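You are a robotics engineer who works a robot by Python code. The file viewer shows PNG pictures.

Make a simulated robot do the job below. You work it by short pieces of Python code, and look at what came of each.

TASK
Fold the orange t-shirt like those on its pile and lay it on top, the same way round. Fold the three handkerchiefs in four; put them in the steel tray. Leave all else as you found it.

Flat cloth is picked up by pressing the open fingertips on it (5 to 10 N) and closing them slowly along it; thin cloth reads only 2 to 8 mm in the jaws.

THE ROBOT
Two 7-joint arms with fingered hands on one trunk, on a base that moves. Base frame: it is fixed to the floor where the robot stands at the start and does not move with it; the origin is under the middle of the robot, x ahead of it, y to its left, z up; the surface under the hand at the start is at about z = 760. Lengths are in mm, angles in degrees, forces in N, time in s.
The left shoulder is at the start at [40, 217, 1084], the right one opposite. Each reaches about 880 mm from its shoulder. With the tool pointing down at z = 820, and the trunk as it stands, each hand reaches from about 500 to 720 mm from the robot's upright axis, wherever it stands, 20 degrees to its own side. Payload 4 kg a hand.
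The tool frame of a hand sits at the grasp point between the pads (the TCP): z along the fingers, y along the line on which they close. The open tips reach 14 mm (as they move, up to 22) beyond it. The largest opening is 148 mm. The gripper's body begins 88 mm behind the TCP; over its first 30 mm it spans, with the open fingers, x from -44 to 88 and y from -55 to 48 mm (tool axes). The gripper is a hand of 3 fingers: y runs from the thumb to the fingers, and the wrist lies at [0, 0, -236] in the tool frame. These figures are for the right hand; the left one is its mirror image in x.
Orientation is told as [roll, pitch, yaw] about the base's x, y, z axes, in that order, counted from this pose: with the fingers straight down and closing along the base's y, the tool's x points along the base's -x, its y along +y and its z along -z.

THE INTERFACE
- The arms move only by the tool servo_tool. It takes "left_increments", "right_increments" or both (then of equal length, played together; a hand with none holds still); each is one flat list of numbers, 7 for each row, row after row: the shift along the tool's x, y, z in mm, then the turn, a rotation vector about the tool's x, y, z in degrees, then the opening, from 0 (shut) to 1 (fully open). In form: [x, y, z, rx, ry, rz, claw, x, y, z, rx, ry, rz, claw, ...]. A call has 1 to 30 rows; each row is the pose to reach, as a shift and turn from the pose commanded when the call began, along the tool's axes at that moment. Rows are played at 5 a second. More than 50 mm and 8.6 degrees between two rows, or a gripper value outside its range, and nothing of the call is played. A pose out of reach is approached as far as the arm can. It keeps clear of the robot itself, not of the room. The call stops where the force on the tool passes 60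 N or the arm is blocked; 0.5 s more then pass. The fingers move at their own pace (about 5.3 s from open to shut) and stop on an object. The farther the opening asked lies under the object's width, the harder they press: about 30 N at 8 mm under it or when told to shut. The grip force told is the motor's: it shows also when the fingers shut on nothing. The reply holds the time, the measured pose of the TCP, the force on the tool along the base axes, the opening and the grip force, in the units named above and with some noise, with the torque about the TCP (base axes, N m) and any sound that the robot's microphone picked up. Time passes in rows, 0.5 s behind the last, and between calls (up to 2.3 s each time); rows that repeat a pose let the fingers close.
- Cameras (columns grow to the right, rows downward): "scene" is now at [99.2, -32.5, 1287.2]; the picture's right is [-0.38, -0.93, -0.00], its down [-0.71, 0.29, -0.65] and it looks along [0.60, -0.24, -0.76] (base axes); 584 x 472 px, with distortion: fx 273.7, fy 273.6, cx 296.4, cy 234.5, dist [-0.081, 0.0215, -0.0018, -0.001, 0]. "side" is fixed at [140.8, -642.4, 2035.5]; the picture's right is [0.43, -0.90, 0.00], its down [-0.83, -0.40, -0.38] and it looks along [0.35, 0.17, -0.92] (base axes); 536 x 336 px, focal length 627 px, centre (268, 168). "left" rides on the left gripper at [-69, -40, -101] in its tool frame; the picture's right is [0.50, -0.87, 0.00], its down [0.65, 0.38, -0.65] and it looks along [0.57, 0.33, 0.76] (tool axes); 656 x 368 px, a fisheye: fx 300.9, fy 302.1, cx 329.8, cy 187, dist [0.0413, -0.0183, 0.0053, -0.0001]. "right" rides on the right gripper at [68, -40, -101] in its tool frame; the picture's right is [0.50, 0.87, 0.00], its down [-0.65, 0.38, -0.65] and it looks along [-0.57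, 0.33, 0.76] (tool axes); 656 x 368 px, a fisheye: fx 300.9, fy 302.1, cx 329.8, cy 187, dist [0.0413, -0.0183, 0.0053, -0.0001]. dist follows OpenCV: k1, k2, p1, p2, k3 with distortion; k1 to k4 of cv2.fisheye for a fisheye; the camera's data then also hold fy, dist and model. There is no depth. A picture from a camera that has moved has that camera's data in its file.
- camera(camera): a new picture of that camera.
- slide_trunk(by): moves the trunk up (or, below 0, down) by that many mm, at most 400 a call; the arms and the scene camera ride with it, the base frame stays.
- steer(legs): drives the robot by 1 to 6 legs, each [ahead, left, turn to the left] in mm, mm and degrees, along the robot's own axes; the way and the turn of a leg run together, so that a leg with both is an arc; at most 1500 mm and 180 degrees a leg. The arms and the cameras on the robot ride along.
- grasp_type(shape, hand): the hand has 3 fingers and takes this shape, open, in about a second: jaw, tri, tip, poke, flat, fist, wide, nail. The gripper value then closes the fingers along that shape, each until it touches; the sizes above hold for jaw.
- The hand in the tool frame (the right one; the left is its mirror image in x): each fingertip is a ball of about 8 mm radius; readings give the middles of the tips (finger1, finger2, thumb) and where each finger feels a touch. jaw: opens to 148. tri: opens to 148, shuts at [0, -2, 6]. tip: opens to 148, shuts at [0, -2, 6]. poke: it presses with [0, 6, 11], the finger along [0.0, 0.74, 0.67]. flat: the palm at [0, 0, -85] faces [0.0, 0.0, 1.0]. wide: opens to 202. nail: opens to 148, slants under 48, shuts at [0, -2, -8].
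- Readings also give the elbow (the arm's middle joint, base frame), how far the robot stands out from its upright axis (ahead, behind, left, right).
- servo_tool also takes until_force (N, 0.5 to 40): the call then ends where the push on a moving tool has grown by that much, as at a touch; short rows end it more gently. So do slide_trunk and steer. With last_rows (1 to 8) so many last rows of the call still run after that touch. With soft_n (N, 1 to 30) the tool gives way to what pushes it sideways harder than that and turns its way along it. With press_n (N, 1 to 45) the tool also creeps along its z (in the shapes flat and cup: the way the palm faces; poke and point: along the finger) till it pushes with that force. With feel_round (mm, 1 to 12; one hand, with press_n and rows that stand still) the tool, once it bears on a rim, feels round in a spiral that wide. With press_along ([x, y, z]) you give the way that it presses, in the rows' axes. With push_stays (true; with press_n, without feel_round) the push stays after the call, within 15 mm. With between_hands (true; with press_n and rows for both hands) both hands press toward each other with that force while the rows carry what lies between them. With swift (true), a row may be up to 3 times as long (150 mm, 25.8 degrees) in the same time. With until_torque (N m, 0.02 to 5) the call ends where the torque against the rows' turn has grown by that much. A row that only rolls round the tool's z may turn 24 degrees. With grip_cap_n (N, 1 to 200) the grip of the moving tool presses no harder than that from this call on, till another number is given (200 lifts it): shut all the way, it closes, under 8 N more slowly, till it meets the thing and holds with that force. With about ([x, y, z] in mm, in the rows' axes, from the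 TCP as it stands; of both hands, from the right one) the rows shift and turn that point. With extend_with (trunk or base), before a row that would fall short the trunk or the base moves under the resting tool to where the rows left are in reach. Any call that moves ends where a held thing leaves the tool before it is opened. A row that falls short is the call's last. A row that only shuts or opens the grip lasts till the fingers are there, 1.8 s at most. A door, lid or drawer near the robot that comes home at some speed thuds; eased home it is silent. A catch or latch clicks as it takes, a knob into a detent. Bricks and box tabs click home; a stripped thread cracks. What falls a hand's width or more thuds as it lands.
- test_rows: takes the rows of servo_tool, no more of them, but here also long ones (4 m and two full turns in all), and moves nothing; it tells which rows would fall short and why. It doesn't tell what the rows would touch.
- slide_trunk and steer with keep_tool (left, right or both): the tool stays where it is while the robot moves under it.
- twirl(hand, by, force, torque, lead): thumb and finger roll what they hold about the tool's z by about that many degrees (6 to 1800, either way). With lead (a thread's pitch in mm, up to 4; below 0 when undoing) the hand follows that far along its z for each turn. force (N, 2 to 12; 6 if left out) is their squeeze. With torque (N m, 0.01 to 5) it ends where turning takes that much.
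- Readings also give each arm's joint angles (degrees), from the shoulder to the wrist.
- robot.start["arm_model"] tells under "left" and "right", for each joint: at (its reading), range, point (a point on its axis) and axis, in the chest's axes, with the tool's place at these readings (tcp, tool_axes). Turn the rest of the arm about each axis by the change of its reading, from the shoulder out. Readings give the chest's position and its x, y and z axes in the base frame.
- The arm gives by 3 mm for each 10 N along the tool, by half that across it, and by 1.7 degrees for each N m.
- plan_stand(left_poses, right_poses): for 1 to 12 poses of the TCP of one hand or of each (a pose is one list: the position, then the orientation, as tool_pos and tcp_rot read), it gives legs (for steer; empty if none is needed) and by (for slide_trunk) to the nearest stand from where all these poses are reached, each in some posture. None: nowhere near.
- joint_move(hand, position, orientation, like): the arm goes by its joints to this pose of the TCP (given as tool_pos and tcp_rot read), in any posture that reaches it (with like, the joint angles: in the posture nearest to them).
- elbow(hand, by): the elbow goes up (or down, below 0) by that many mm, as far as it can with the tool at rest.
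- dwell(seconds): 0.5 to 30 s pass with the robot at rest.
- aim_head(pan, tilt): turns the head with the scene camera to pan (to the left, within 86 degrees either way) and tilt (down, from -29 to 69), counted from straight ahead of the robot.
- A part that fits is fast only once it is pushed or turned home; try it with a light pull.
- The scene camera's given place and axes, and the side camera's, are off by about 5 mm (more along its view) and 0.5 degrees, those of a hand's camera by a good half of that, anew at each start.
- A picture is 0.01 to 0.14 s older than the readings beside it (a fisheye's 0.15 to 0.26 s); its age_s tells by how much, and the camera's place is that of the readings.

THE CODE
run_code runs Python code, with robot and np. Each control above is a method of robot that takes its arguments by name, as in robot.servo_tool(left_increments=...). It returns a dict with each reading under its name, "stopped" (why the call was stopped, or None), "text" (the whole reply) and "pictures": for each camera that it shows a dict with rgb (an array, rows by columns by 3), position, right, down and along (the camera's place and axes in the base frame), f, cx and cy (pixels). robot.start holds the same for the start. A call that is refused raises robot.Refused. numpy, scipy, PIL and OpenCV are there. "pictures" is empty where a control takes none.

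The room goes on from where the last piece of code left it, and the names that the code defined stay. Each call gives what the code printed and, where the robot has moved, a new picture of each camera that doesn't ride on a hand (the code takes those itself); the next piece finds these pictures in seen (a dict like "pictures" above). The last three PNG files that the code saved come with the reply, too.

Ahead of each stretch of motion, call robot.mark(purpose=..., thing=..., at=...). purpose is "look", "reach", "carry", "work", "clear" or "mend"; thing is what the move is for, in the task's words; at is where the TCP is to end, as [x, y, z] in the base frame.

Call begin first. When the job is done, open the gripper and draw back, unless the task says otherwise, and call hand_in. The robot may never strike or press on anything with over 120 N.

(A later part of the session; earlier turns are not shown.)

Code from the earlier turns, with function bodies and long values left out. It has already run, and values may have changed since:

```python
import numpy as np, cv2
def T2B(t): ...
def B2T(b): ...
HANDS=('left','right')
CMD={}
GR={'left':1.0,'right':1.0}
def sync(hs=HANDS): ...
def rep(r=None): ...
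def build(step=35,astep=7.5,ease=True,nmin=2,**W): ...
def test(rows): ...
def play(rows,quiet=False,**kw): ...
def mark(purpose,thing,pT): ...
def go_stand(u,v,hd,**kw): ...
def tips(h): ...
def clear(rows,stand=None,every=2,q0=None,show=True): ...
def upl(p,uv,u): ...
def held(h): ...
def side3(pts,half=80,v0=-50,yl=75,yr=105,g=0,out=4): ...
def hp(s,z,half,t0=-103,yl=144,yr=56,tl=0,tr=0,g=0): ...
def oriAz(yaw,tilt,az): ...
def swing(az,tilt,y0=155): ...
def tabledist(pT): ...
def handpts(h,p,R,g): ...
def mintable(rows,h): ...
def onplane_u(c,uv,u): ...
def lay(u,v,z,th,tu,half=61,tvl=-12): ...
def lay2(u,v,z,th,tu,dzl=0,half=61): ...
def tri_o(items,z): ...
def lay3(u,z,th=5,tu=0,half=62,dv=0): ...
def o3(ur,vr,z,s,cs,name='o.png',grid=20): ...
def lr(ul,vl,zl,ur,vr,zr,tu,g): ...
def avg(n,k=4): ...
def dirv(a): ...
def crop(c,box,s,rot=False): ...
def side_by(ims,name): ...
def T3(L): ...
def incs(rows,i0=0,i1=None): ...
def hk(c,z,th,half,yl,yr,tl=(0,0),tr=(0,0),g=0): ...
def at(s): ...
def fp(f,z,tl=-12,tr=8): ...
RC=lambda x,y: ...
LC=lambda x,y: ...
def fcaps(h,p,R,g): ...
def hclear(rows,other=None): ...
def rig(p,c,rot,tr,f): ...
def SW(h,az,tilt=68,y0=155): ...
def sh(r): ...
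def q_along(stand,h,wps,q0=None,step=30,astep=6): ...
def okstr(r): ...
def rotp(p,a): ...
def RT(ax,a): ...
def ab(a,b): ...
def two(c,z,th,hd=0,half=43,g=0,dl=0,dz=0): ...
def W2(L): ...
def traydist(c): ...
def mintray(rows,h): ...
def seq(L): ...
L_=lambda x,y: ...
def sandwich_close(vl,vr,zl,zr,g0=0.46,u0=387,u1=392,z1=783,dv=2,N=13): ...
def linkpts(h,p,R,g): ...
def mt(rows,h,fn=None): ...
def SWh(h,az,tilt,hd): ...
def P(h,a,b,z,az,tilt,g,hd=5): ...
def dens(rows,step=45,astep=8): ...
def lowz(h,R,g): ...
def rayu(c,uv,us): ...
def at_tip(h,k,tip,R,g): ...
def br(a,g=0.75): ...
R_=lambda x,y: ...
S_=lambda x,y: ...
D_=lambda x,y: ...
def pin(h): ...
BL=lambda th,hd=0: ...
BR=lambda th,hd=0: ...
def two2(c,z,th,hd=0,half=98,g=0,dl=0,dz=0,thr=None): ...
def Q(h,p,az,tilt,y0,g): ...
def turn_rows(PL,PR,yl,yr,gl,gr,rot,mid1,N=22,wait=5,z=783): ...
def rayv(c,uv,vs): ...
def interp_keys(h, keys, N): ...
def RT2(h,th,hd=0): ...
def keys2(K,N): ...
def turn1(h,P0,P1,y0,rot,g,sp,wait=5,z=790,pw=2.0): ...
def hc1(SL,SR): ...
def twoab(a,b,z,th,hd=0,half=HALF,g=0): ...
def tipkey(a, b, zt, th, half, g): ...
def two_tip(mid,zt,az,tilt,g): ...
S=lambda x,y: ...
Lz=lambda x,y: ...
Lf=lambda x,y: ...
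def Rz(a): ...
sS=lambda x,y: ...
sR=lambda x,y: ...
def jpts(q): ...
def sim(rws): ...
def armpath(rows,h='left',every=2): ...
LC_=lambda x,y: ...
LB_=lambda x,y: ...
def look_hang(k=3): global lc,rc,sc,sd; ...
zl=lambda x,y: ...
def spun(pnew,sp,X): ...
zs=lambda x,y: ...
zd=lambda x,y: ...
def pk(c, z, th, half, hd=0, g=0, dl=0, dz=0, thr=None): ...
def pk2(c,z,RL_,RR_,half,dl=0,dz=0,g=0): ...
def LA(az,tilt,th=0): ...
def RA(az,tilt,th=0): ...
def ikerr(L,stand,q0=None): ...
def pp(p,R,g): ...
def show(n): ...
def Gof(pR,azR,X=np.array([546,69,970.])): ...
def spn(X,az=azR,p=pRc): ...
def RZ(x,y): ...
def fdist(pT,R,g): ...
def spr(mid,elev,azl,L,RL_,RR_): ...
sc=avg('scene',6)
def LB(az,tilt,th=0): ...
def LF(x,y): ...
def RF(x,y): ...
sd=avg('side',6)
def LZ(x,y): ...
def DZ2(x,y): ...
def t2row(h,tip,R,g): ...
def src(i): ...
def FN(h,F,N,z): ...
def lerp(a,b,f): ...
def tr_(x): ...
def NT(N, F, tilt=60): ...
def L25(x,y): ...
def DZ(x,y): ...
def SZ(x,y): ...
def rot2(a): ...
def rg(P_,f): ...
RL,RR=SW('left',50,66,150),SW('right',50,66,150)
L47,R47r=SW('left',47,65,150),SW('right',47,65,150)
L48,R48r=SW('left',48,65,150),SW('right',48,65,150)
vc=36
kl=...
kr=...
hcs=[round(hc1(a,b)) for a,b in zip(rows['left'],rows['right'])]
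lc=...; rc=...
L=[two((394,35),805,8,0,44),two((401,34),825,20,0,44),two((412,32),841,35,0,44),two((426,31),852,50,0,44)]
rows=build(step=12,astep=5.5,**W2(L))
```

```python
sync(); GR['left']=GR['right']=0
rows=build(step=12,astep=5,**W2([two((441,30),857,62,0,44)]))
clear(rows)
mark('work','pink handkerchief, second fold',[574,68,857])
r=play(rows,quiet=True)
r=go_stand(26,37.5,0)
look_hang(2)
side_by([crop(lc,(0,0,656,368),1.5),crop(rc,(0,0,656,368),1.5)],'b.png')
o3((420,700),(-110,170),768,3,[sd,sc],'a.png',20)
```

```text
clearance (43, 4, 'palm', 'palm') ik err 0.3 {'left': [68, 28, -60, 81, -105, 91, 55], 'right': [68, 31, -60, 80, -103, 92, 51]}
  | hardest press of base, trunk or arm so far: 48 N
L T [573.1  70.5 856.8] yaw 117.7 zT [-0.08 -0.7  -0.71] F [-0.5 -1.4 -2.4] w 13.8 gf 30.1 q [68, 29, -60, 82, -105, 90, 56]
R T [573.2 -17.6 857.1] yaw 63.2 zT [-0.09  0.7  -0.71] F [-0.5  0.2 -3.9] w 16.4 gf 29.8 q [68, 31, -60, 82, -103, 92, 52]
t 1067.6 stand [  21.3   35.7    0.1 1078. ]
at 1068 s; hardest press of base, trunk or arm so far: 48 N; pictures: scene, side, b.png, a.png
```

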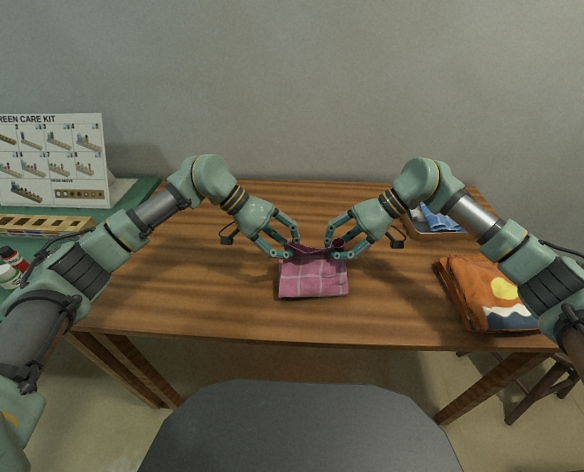

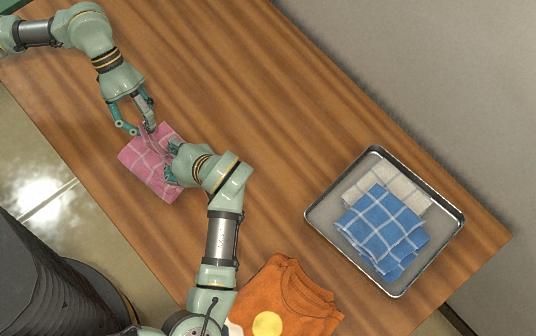

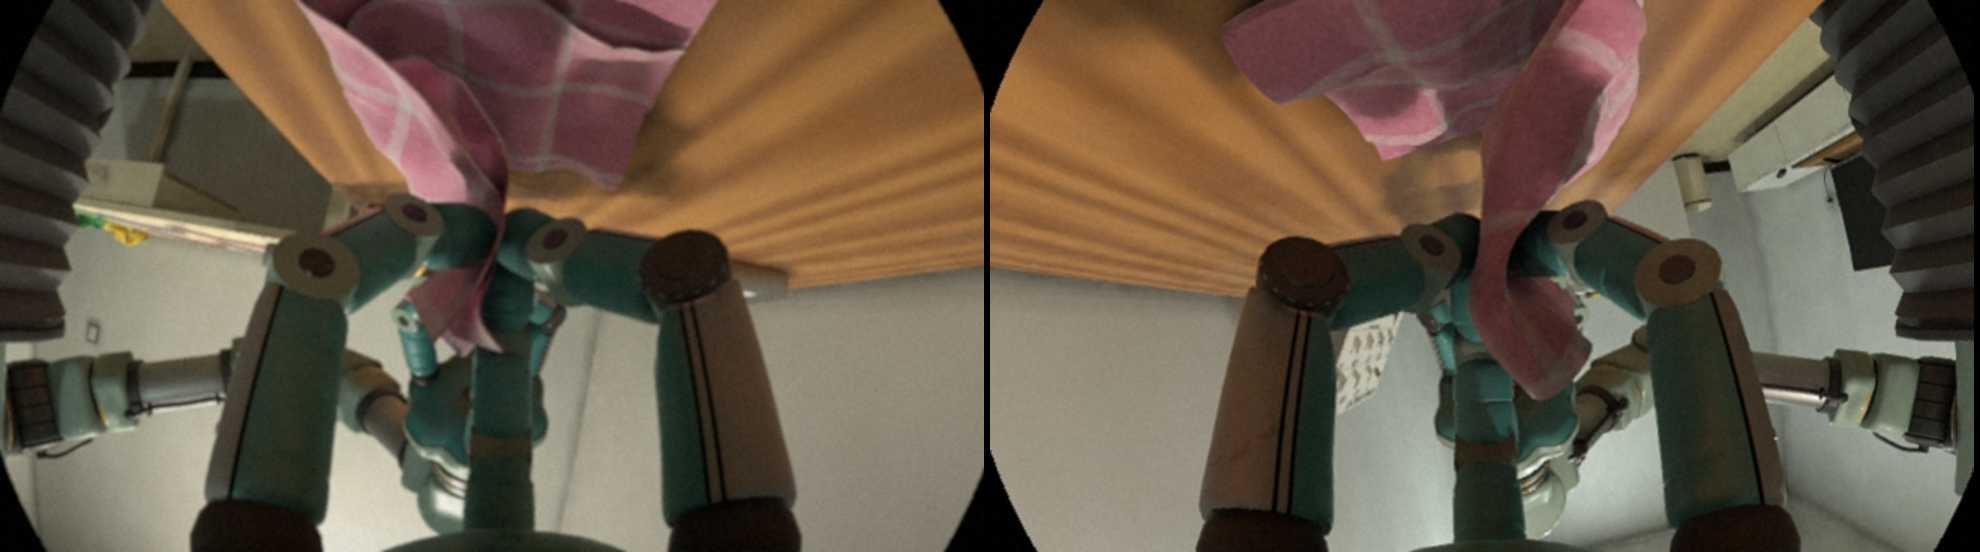

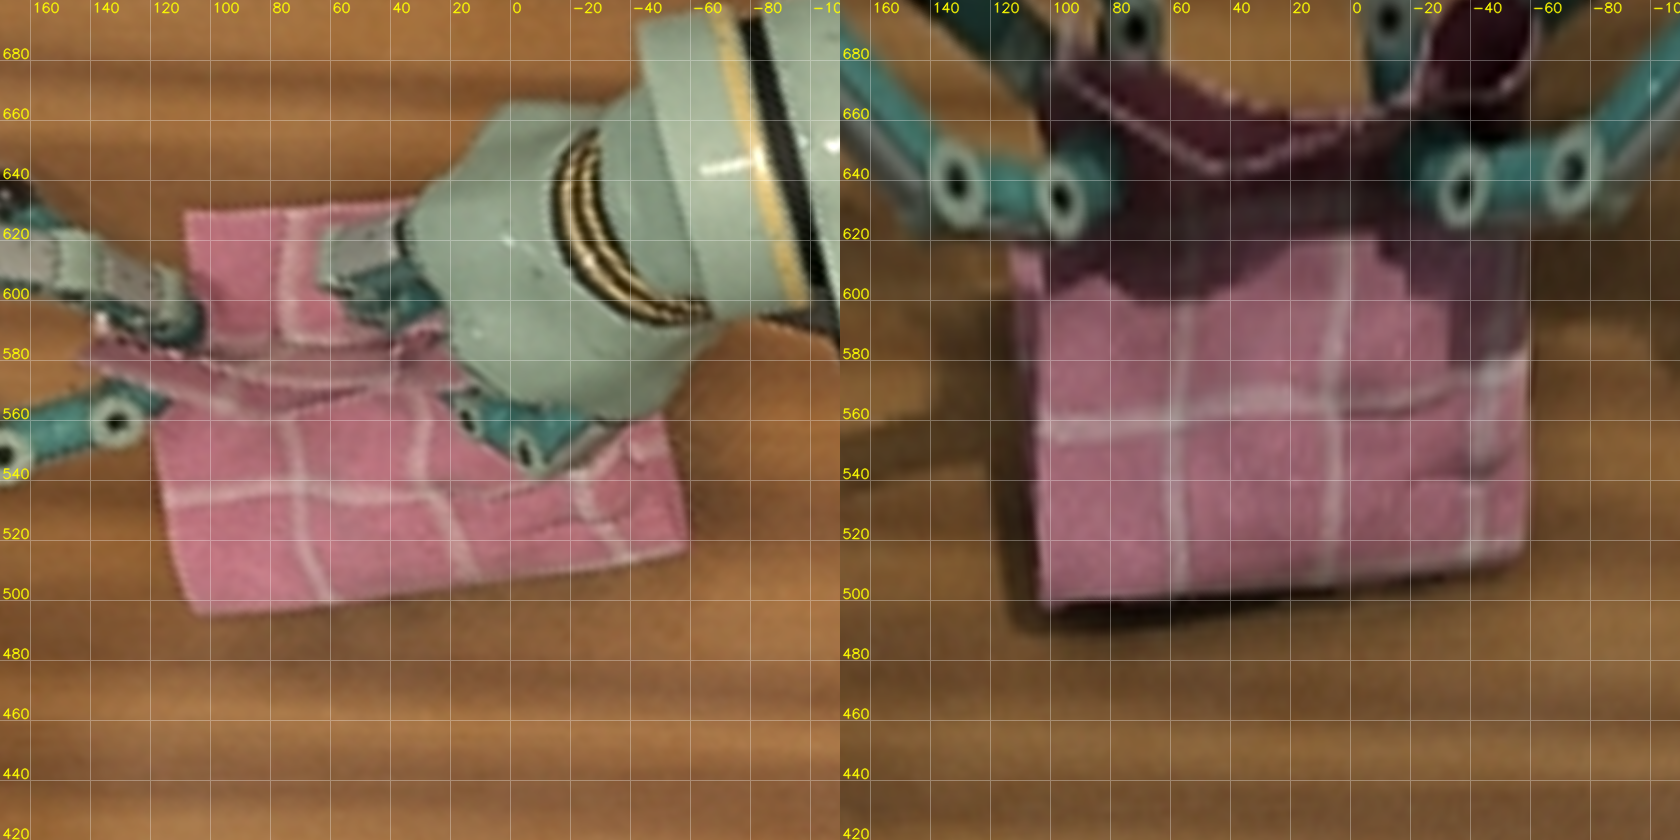

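```python
sync(); GR['left']=GR['right']=0
rows=build(step=10,astep=5,**W2([two((588,27),833,70,2,44),two((599,28),806,78,3,44)]))
clear(rows); print(mt(rows,'left',tabledist),'|',mt(rows,'right',tabledist))
if test(rows):
    mark('work','pink handkerchief, second fold',[597,72,806])
    r=play(rows)
look_hang(3)
side_by([crop(lc,(0,0,656,368),1.5),crop(rc,(0,0,656,368),1.5)],'b.png')
o3((440,700),(-110,170),775,3,[sd,sc],'a.png',20)
print(tips('left').round(),tips('right').round())
```

```text
clearance (43, 7, 'palm', 'palm') ik err 0.4 {'left': [69, 20, -65, 54, -99, 100, 43], 'right': [73, 17, -70, 43, -98, 109, 27]}
t0:78 t0:72 t0:64 t0:56 t0:47 t0:39 t0:32 t0:29 | t0:78 t0:72 t0:64 t0:56 t0:47 t0:39 t0:32 t0:29
test 8 rows: every row is in reach
  | left joints allow a turn about the tool's z of: [210.0, -130.0]
  | right joints allow a turn about the tool's z of: [140.0, -200.0]
  | hardest press of base, trunk or arm so far: 48 N
L T [597.3  71.6 805.7] yaw 126.5 zT [-0.24 -0.71 -0.66] F [ 0.  -0.1 -2.5] w 13.8 gf 29.8 q [69, 21, -65, 57, -99, 99, 45]
R T [601.9 -15.9 805.3] yaw 59.7 zT [-0.31  0.68 -0.66] F [-0.8  1.  -3.4] w 16.3 gf 30.6 q [73, 18, -69, 46, -98, 108, 30]
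t 1070.6 stand [  21.2   35.7    0.1 1077.9]
[[589.  73. 804.]
 [602.  67. 807.]
 [602.  73. 799.]] [[593. -18. 804.]
 [607. -12. 807.]
 [607. -19. 799.]]
at 1071 s; hardest press of base, trunk or arm so far: 48 N; pictures: scene, side, b.png, a.png
```

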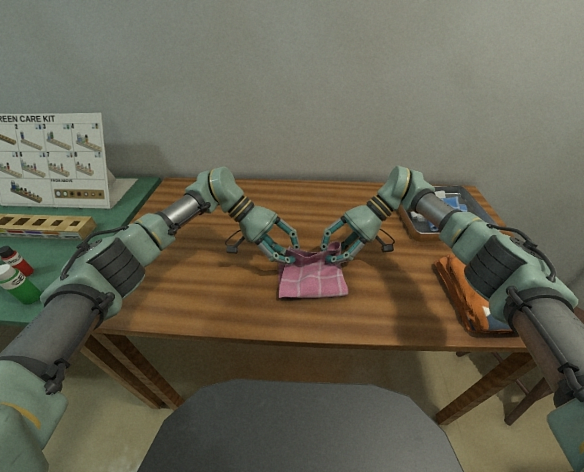

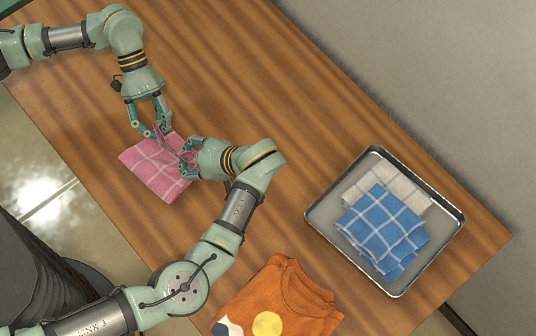

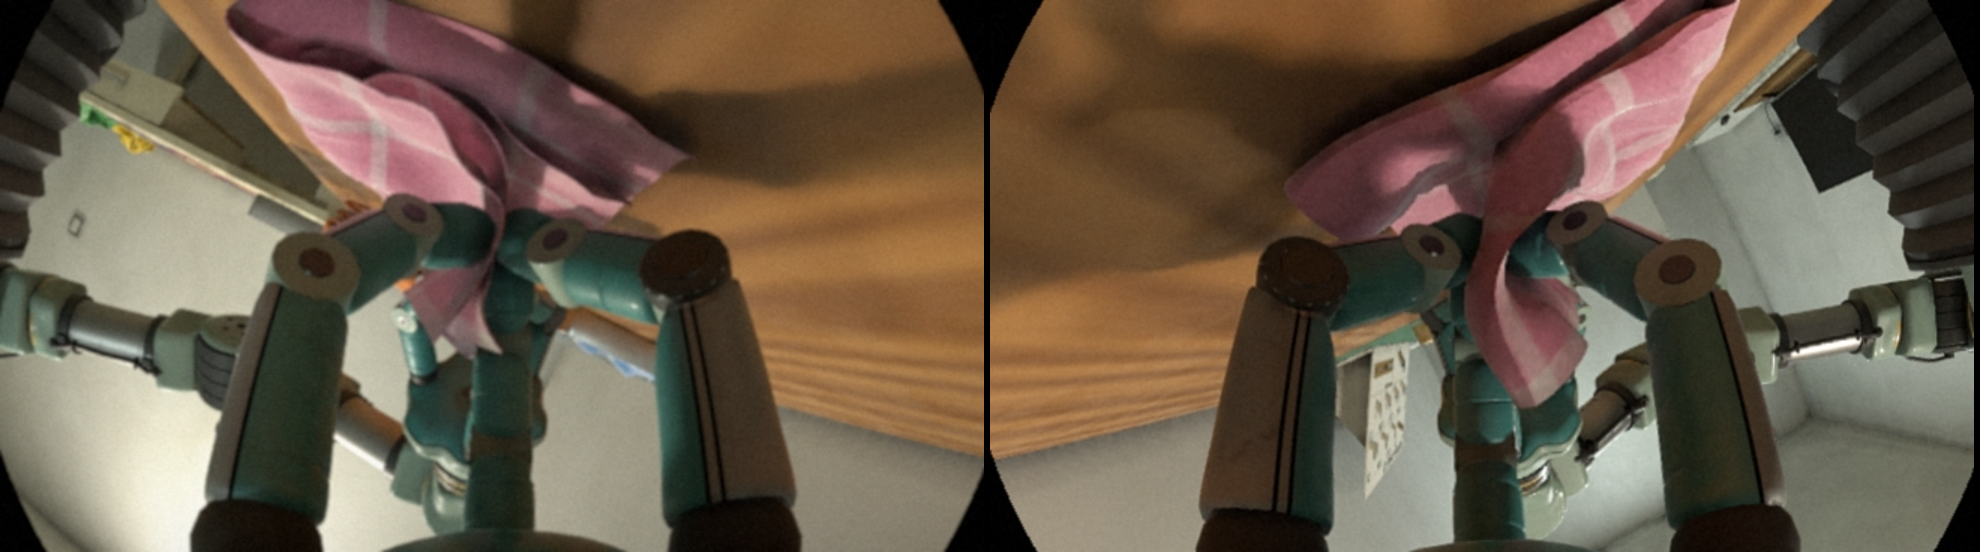

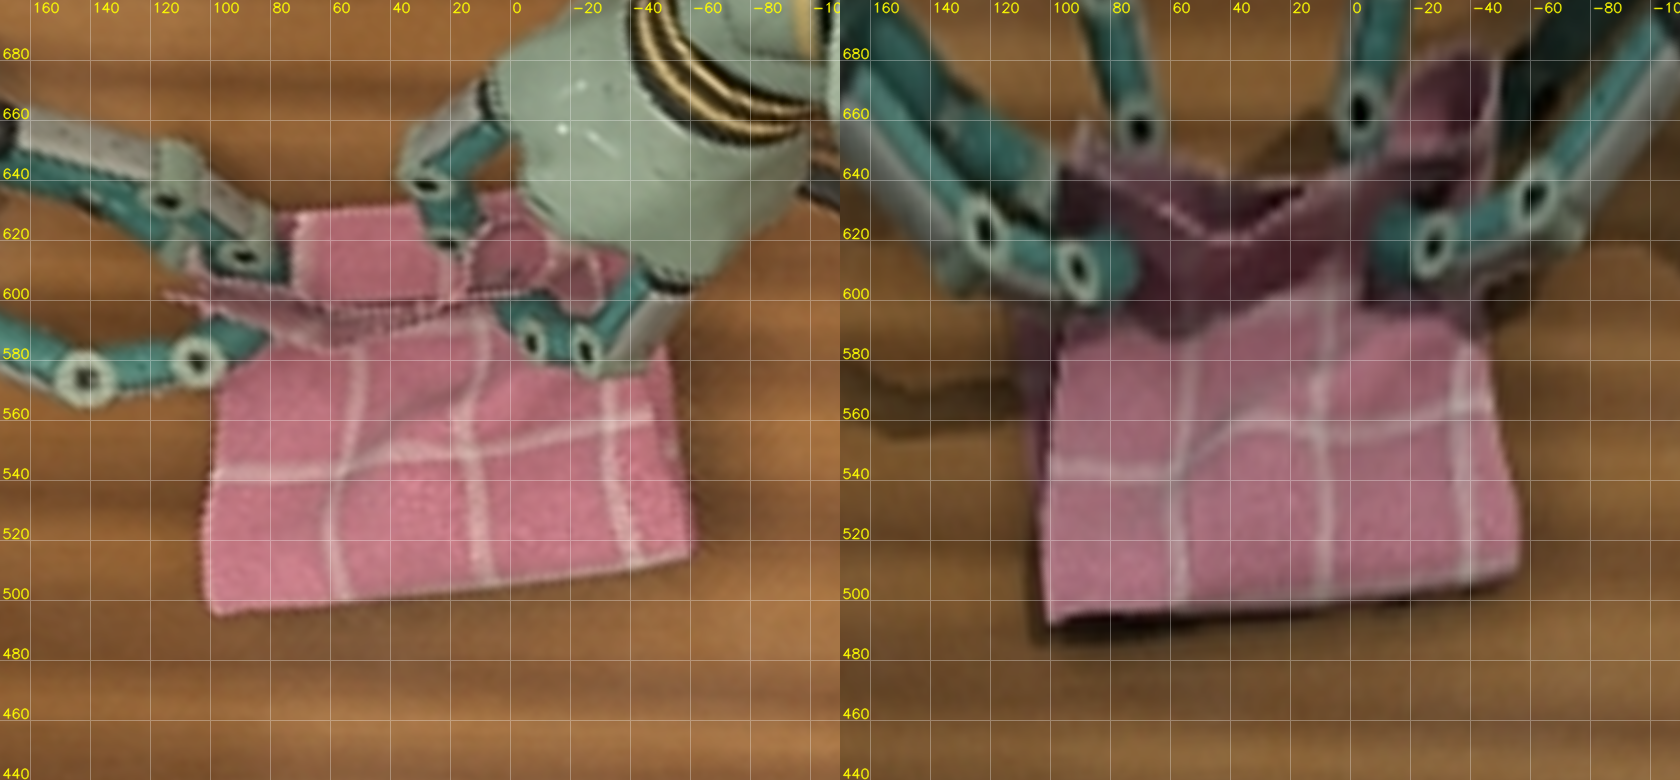

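```python
sync(); GR['left']=GR['right']=0
K=[(3,two((608,28),808,70,3,45,0.11)),(6,two((624,28),810,61,3,46,0.22)),(9,two((643,28),811,52,3,46,0.24)),(11,two((646,28),801.5,50,3,46,0.24)),(12,two((646,28),801.5,50,3,46,0.24)),
   (14,two((644,28),826,50,3,47,0.24)),(17,two((600,28),848,50,3,48,0.24))]
rows=keys2(K,17)
hc=hclear(rows); clear(rows); print(mt(rows,'left',tabledist))
for i in (2,5,8,10,13,16): print(i,[[linkpts(h,*rows[h][i])[k][0].round().tolist() for k in ('t0','t1','t2')] for h in HANDS])
if test(rows) and hc>=3:
    mark('work','pink handkerchief, second fold',[644,74,801])
    r=play(rows)
    look_hang(3)
    side_by([crop(lc,(0,0,656,368),1.5),crop(rc,(0,0,656,368),1.5)],'b.png')
    o3((440,700),(-110,170),775,3,[sd,sc],'a.png',20)
```

```text
hand clearance (27, 11, 2, 4)
clearance (43, 0, 'palm', 'palm') ik err 0.2 {'left': [65, 31, -60, 87, -110, 80, 58], 'right': [67, 31, -60, 80, -105, 85, 44]}
t0:27 t0:27 t0:26 t0:26 t0:26 t0:26 t0:27 t0:29 t1:30 t1:24 t1:19 t1:19 t1:32 t1:44 t1:51 t1:58 t1:66
2 [[[616.0, 76.0, 794.0], [589.0, 73.0, 803.0], [609.0, 57.0, 814.0]], [[621.0, -19.0, 794.0], [594.0, -19.0, 803.0], [612.0, -1.0, 814.0]]]
5 [[[640.0, 80.0, 794.0], [599.0, 76.0, 801.0], [626.0, 53.0, 822.0]], [[645.0, -22.0, 794.0], [604.0, -22.0, 801.0], [628.0, 4.0, 822.0]]]
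8 [[[662.0, 81.0, 798.0], [618.0, 77.0, 798.0], [643.0, 51.0, 825.0]], [[668.0, -23.0, 798.0], [623.0, -23.0, 798.0], [645.0, 5.0, 825.0]]]
10 [[[666.0, 81.0, 789.0], [621.0, 77.0, 787.0], [645.0, 51.0, 815.0]], [[671.0, -23.0, 789.0], [627.0, -23.0, 787.0], [648.0, 5.0, 815.0]]]
13 [[[664.0, 82.0, 814.0], [619.0, 78.0, 812.0], [643.0, 52.0, 840.0]], [[669.0, -24.0, 814.0], [625.0, -24.0, 812.0], [646.0, 4.0, 840.0]]]
16 [[[620.0, 83.0, 836.0], [575.0, 79.0, 834.0], [599.0, 53.0, 862.0]], [[625.0, -25.0, 836.0], [581.0, -25.0, 834.0], [602.0, 3.0, 862.0]]]
test 17 rows: every row is in reach
  | left joints allow a turn about the tool's z of: [230.0, -140.0]
  | right joints allow a turn about the tool's z of: [130.0, -210.0]
  | hardest press of base, trunk or arm so far: 48 N
L T [596.7  76.7 848. ] yaw 117.8 zT [ 0.1  -0.7  -0.71] F [-0.2 -0.1 -1.6] w 35.6 gf 0.0 q [66, 32, -60, 88, -110, 80, 58]
R T [602.4 -20.2 848.8] yaw 68.2 zT [ 0.02  0.7  -0.71] F [-1.2 -1.6 -4.1] w 34.6 gf 0.1 q [68, 32, -61, 81, -104, 84, 45]
t 1075.3 stand [  21.2   35.7    0.1 1077.9]
at 1075 s; hardest press of base, trunk or arm so far: 48 N; pictures: scene, side, b.png, a.png
```

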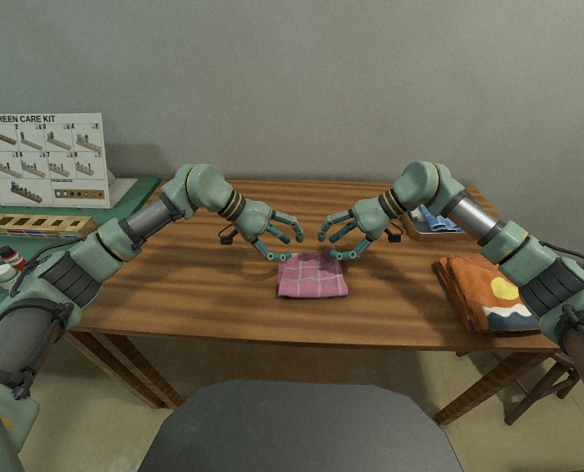

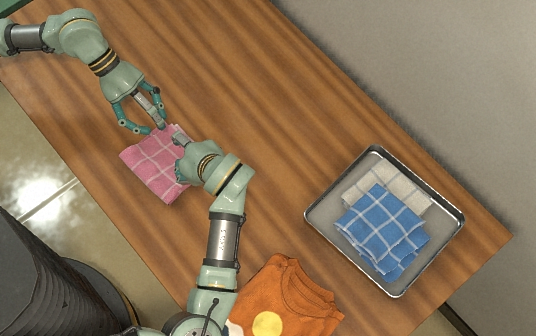

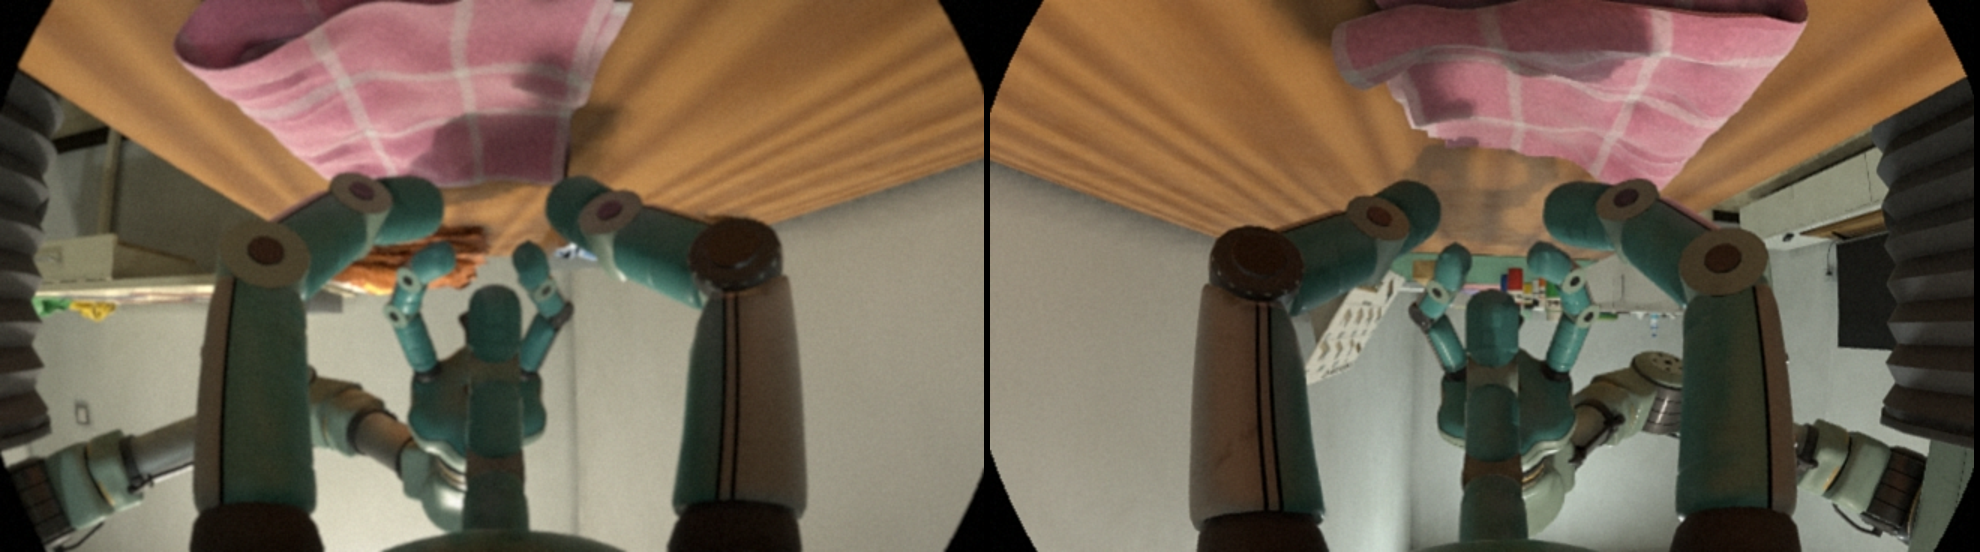

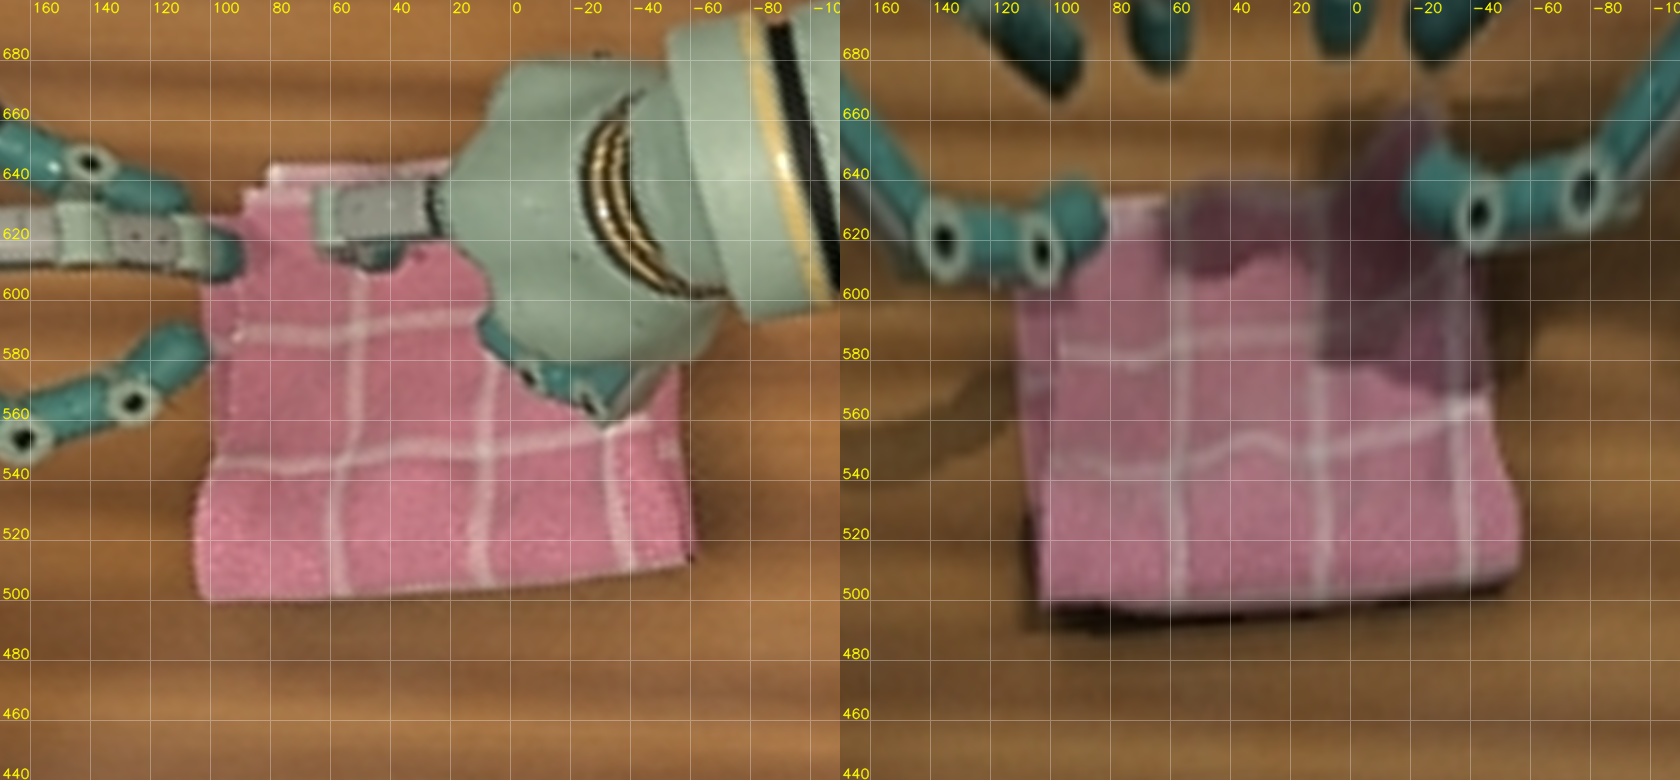

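```python
sync(); GR['left']=GR['right']=0.24
def tk(u,v,zt,th,half,g,hd=0):
    out=[]
    for h,s in (('left',1),('right',-1)):
        R=RT2(h,th,hd); t=np.array([u-s*half*np.sin(np.radians(hd)),v+s*half,zt]); out.append((list(at_tip(h,'t1',t,R,g)),R,g))
    return tuple(out)
A=tk(556,27,774,52.5,47,0.24,3)
print([[linkpts(h,T2B(np.array(a[0])),a[1],a[2])[k][0].round().tolist() for k in ('t0','t1','t2','cam')] for h,a in zip(HANDS,A)])
rows=build(step=14,**W2([tk(558,27,800,52,47,0.24,3),A]))
hc=hclear(rows); print(mt(rows,'left',tabledist))
mark('carry','pink handkerchief',[446,74,786])
r=play(rows,quiet=True)
rows=keys2([(3,tk(556,27,772.5,52.5,47,0.24,3)),(6,tk(554,27,772.5,52.5,47,0.24,0.5))],7)
Rl=CMD['left'][1]; Rr0=CMD['right'][1]
print(Rl.T@np.array([0,0,-1.]),Rr0.T@np.array([0,0,-1.]))
print(tips('left').round(),tips('right').round()); rep(r)
```

```text
[[[598.0, 79.0, 774.0], [554.0, 74.0, 774.0], [579.0, 49.0, 801.0], [563.0, 202.0, 805.0]], [[603.0, -20.0, 774.0], [558.0, -20.0, 774.0], [581.0, 8.0, 801.0], [581.0, -146.0, 805.0]]]
hand clearance (21, 3, 2, 4)
t1:62 t1:55 t1:44 t1:33 t1:20 t0:11 t0:6
[-0.60586606 -0.35196529  0.71347512] [ 0.60586606 -0.35196529  0.71347512]
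[[553.  73. 774.]
 [578.  49. 801.]
 [597.  77. 774.]] [[558. -19. 774.]
 [581.   9. 801.]
 [604. -20. 773.]]
  | left joints allow a turn about the tool's z of: [230.0, -140.0]
  | right joints allow a turn about the tool's z of: [130.0, -210.0]
  | hardest press of base, trunk or arm so far: 48 N
L T [576.2  70.8 787.4] yaw 118.2 zT [ 0.07 -0.7  -0.71] F [-0.1 -0.5 -0.7] w 35.6 gf 0.0 q [59, 32, -61, 88, -110, 76, 58]
R T [580.8 -14.5 786.9] yaw 67.4 zT [-0.    0.7  -0.71] F [-1.  -1.6 -3.1] w 34.6 gf 0.0 q [61, 32, -62, 82, -105, 80, 46]
t 1077.1 stand [  21.2   35.7    0.1 1078. ]
at 1077 s; hardest press of base, trunk or arm so far: 48 N; pictures: scene, side
```

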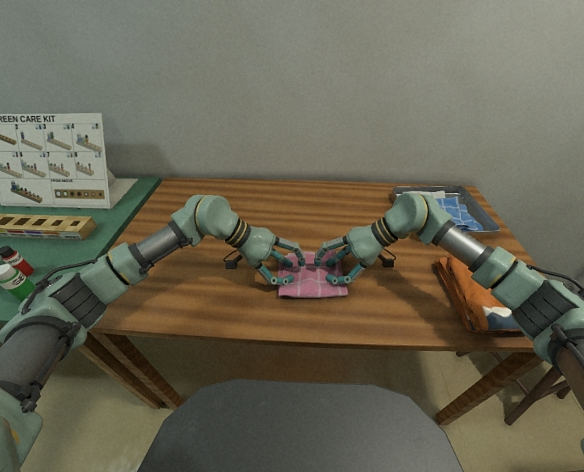

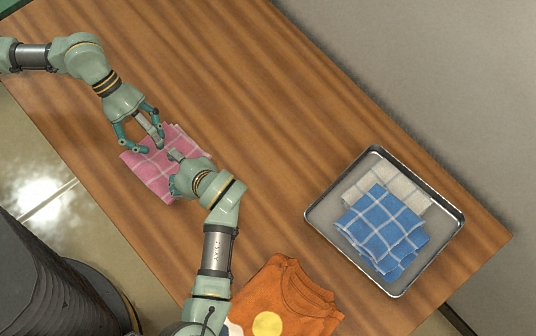

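```python
rows=keys2([(2,tk(556,27,771.5,52.5,47,0.24,3)),(5,tk(556,27,769.5,52.5,47,0.24,3))],5)
r=play(rows,until_force=4.0)
print(tips('left').round(1),tips('right').round(1))
```

```text
| left joints allow a turn about the tool's z of: [230.0, -140.0]
  | right joints allow a turn about the tool's z of: [150.0, -210.0]
  | hardest press of base, trunk or arm so far: 48 N
L T [576.6  70.7 784.2] yaw 118.1 zT [ 0.07 -0.7  -0.71] F [-0.4 -0.3  2.5] w 35.6 gf 0.1 q [59, 31, -61, 88, -110, 75, 58]
R T [580.4 -14.9 783.5] yaw 67.4 zT [ 0.    0.7  -0.71] F [-0.7 -1.8 -1.4] w 34.8 gf 0.1 q [61, 32, -62, 82, -105, 80, 45]
t 1078.8 stand [  21.2   35.7    0.1 1078. ]
[[553.8  72.9 771.1]
 [578.2  48.6 798.1]
 [597.5  77.1 771.2]] [[557.4 -19.7 770.3]
 [581.    8.5 797.2]
 [602.  -19.4 770.5]]
at 1079 s; hardest press of base, trunk or arm so far: 48 N; pictures: scene, side
```

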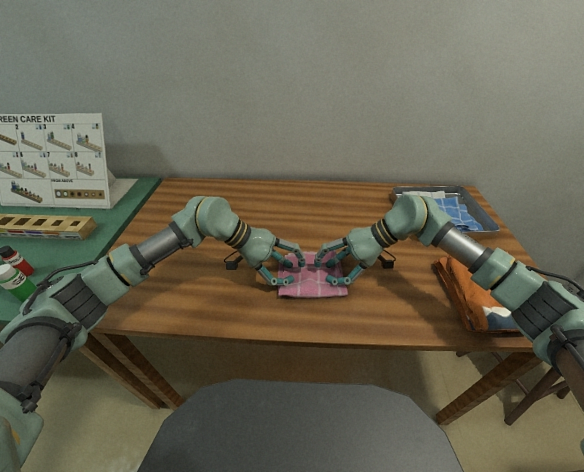

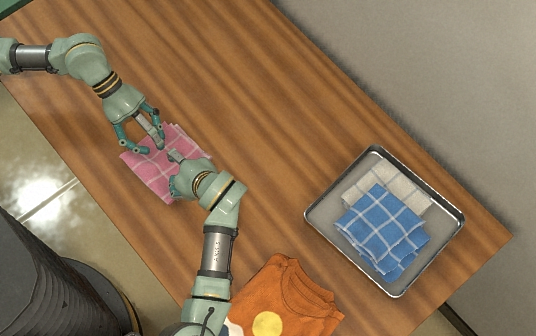

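```python
r=go_stand(-114,35.7,0.1)
look_hang(3)
side_by([crop(lc,(0,0,656,368),1.5),crop(rc,(0,0,656,368),1.5)],'b.png')
o3((330,580),(-110,170),770,3,[sd,sc],'a.png',20)
print(tips('left').round(1),tips('right').round(1))
```

```text
| hardest press of base, trunk or arm so far: 48 N
L T [441.2  70.5 783.9] yaw 118.1 zT [ 0.07 -0.7  -0.71] F [-0.2 -1.3  1.4] w 35.4 gf 0.0 q [59, 31, -61, 88, -110, 75, 58]
R T [444.9 -14.8 783.4] yaw 67.5 zT [ 0.    0.7  -0.71] F [-1.6 -1.1 -0.5] w 34.8 gf 0.0 q [61, 32, -62, 82, -105, 80, 45]
t 1082.6 stand [-113.4   35.8    0.  1078. ]
[[418.3  72.8 770.8]
 [442.8  48.5 797.8]
 [463.4  78.1 770.6]] [[422.  -19.6 770.2]
 [445.5   8.6 797.1]
 [467.2 -20.  770.3]]
at 1083 s; hardest press of base, trunk or arm so far: 48 N; pictures: scene, side, b.png, a.png
```

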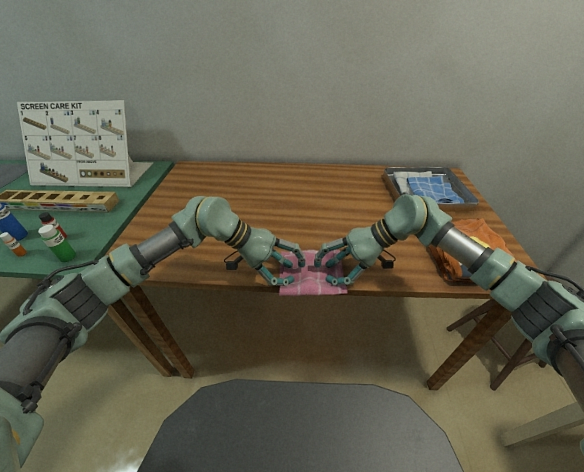

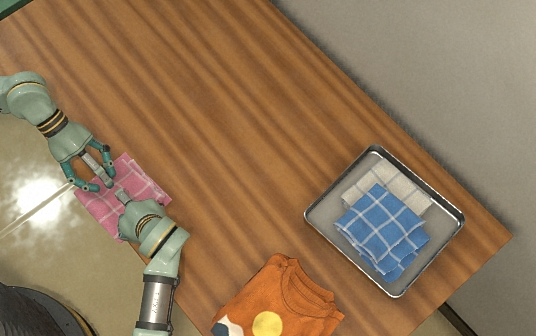

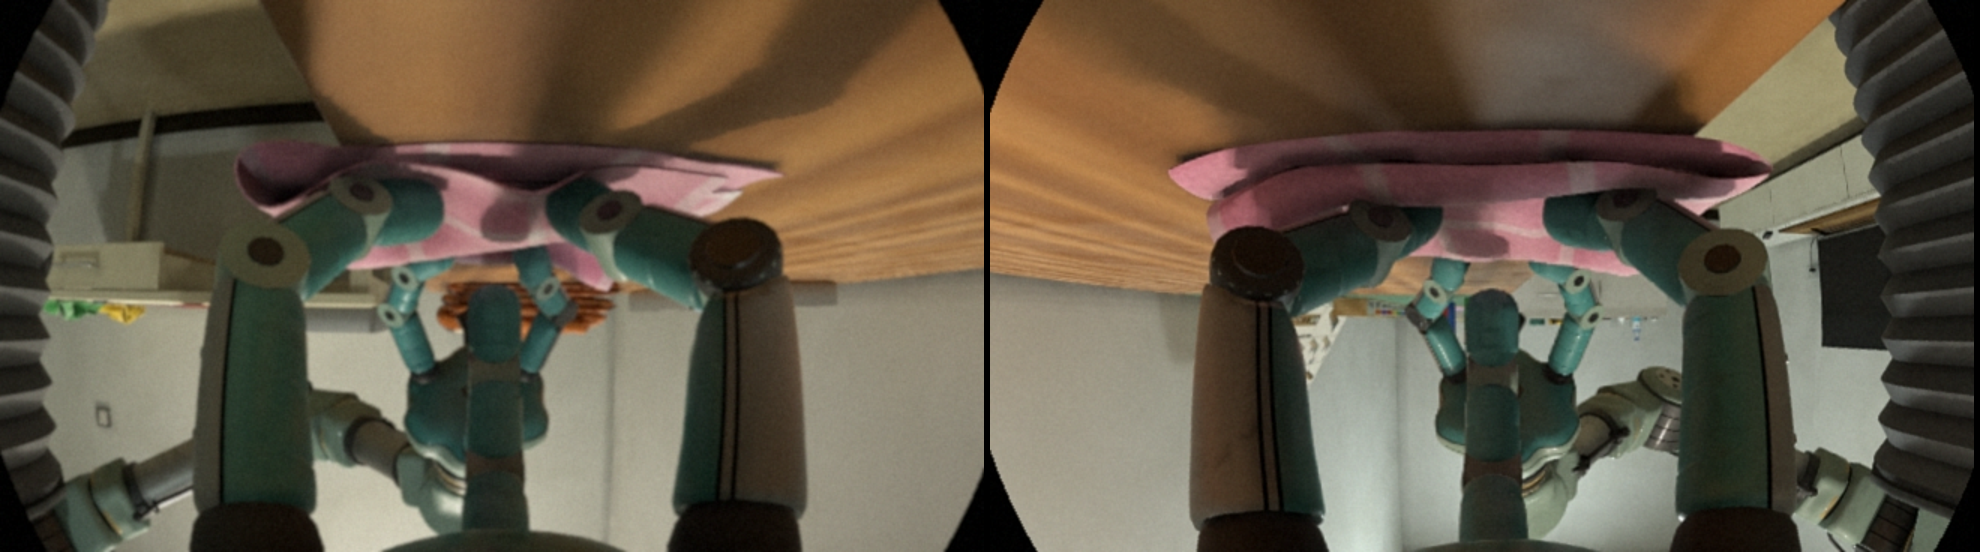

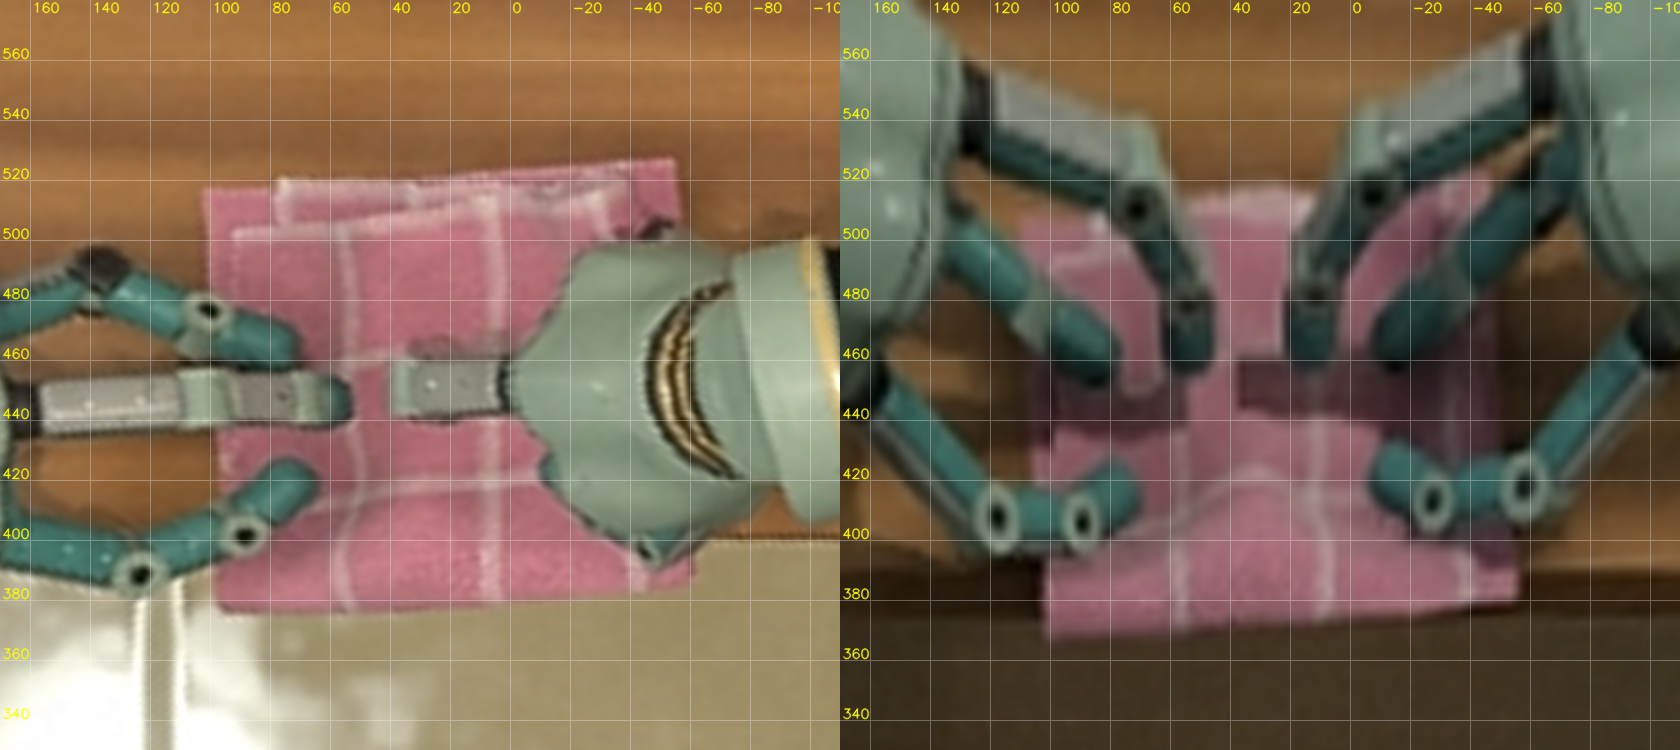

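```python
sync(); GR['left']=GR['right']=0.24
pl=B2T(CMD['left'][0]); pr=B2T(CMD['right'][0]); print(pl,pr)
mid=np.array([442,28.]); Rl0=CMD['left'][1]; Rr0=CMD['right'][1]
def mv(p,f): return np.array(list(mid+rot2(-3.5*f)@(p[:2]-mid)+[-13*f,0])+[p[2]-2.6])
fs=[0,0.1,0.3,0.55,0.8,0.95,1]
rows={'left':[(T2B(mv(pl,f)),RT([0,0,1],-3.5*f)@Rl0,0.24) for f in fs],'right':[(T2B(mv(pr,f)),RT([0,0,1],-3.5*f)@Rr0,0.24) for f in fs]}
r=play(rows)
look_hang(3)
side_by([crop(lc,(0,0,656,368),1.5),crop(rc,(0,0,656,368),1.5)],'b.png')
o3((330,580),(-110,170),770,3,[sd,sc],'a.png',20)
print(tips('left').round(1),tips('right').round(1))
```

```text
[441.16597218  70.51833087 783.9       ] [444.94145428 -14.80649398 783.4       ]
  | left joints allow a turn about the tool's z of: [220.0, -150.0]
  | right joints allow a turn about the tool's z of: [150.0, -220.0]
  | hardest press of base, trunk or arm so far: 48 N
L T [431.7  70.  784. ] yaw 114.8 zT [ 0.03 -0.7  -0.71] F [ 1.8 -0.1  3.6] w 35.8 gf 0.0 q [59, 32, -61, 88, -109, 76, 54]
R T [430.4 -15.4 783.2] yaw 64.2 zT [ 0.05  0.7  -0.71] F [ 0.4 -1.6  1.9] w 35.0 gf 0.0 q [58, 34, -61, 89, -108, 76, 54]
t 1084.6 stand [-113.4   35.7    0.  1078. ]
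[[409.   73.5 770.8]
 [432.   47.9 798. ]
 [454.4  76.2 770.7]] [[407.4 -18.8 769.8]
 [432.3   7.9 797. ]
 [452.5 -21.8 770.3]]
at 1085 s; hardest press of base, trunk or arm so far: 48 N; pictures: scene, side, b.png, a.png
```

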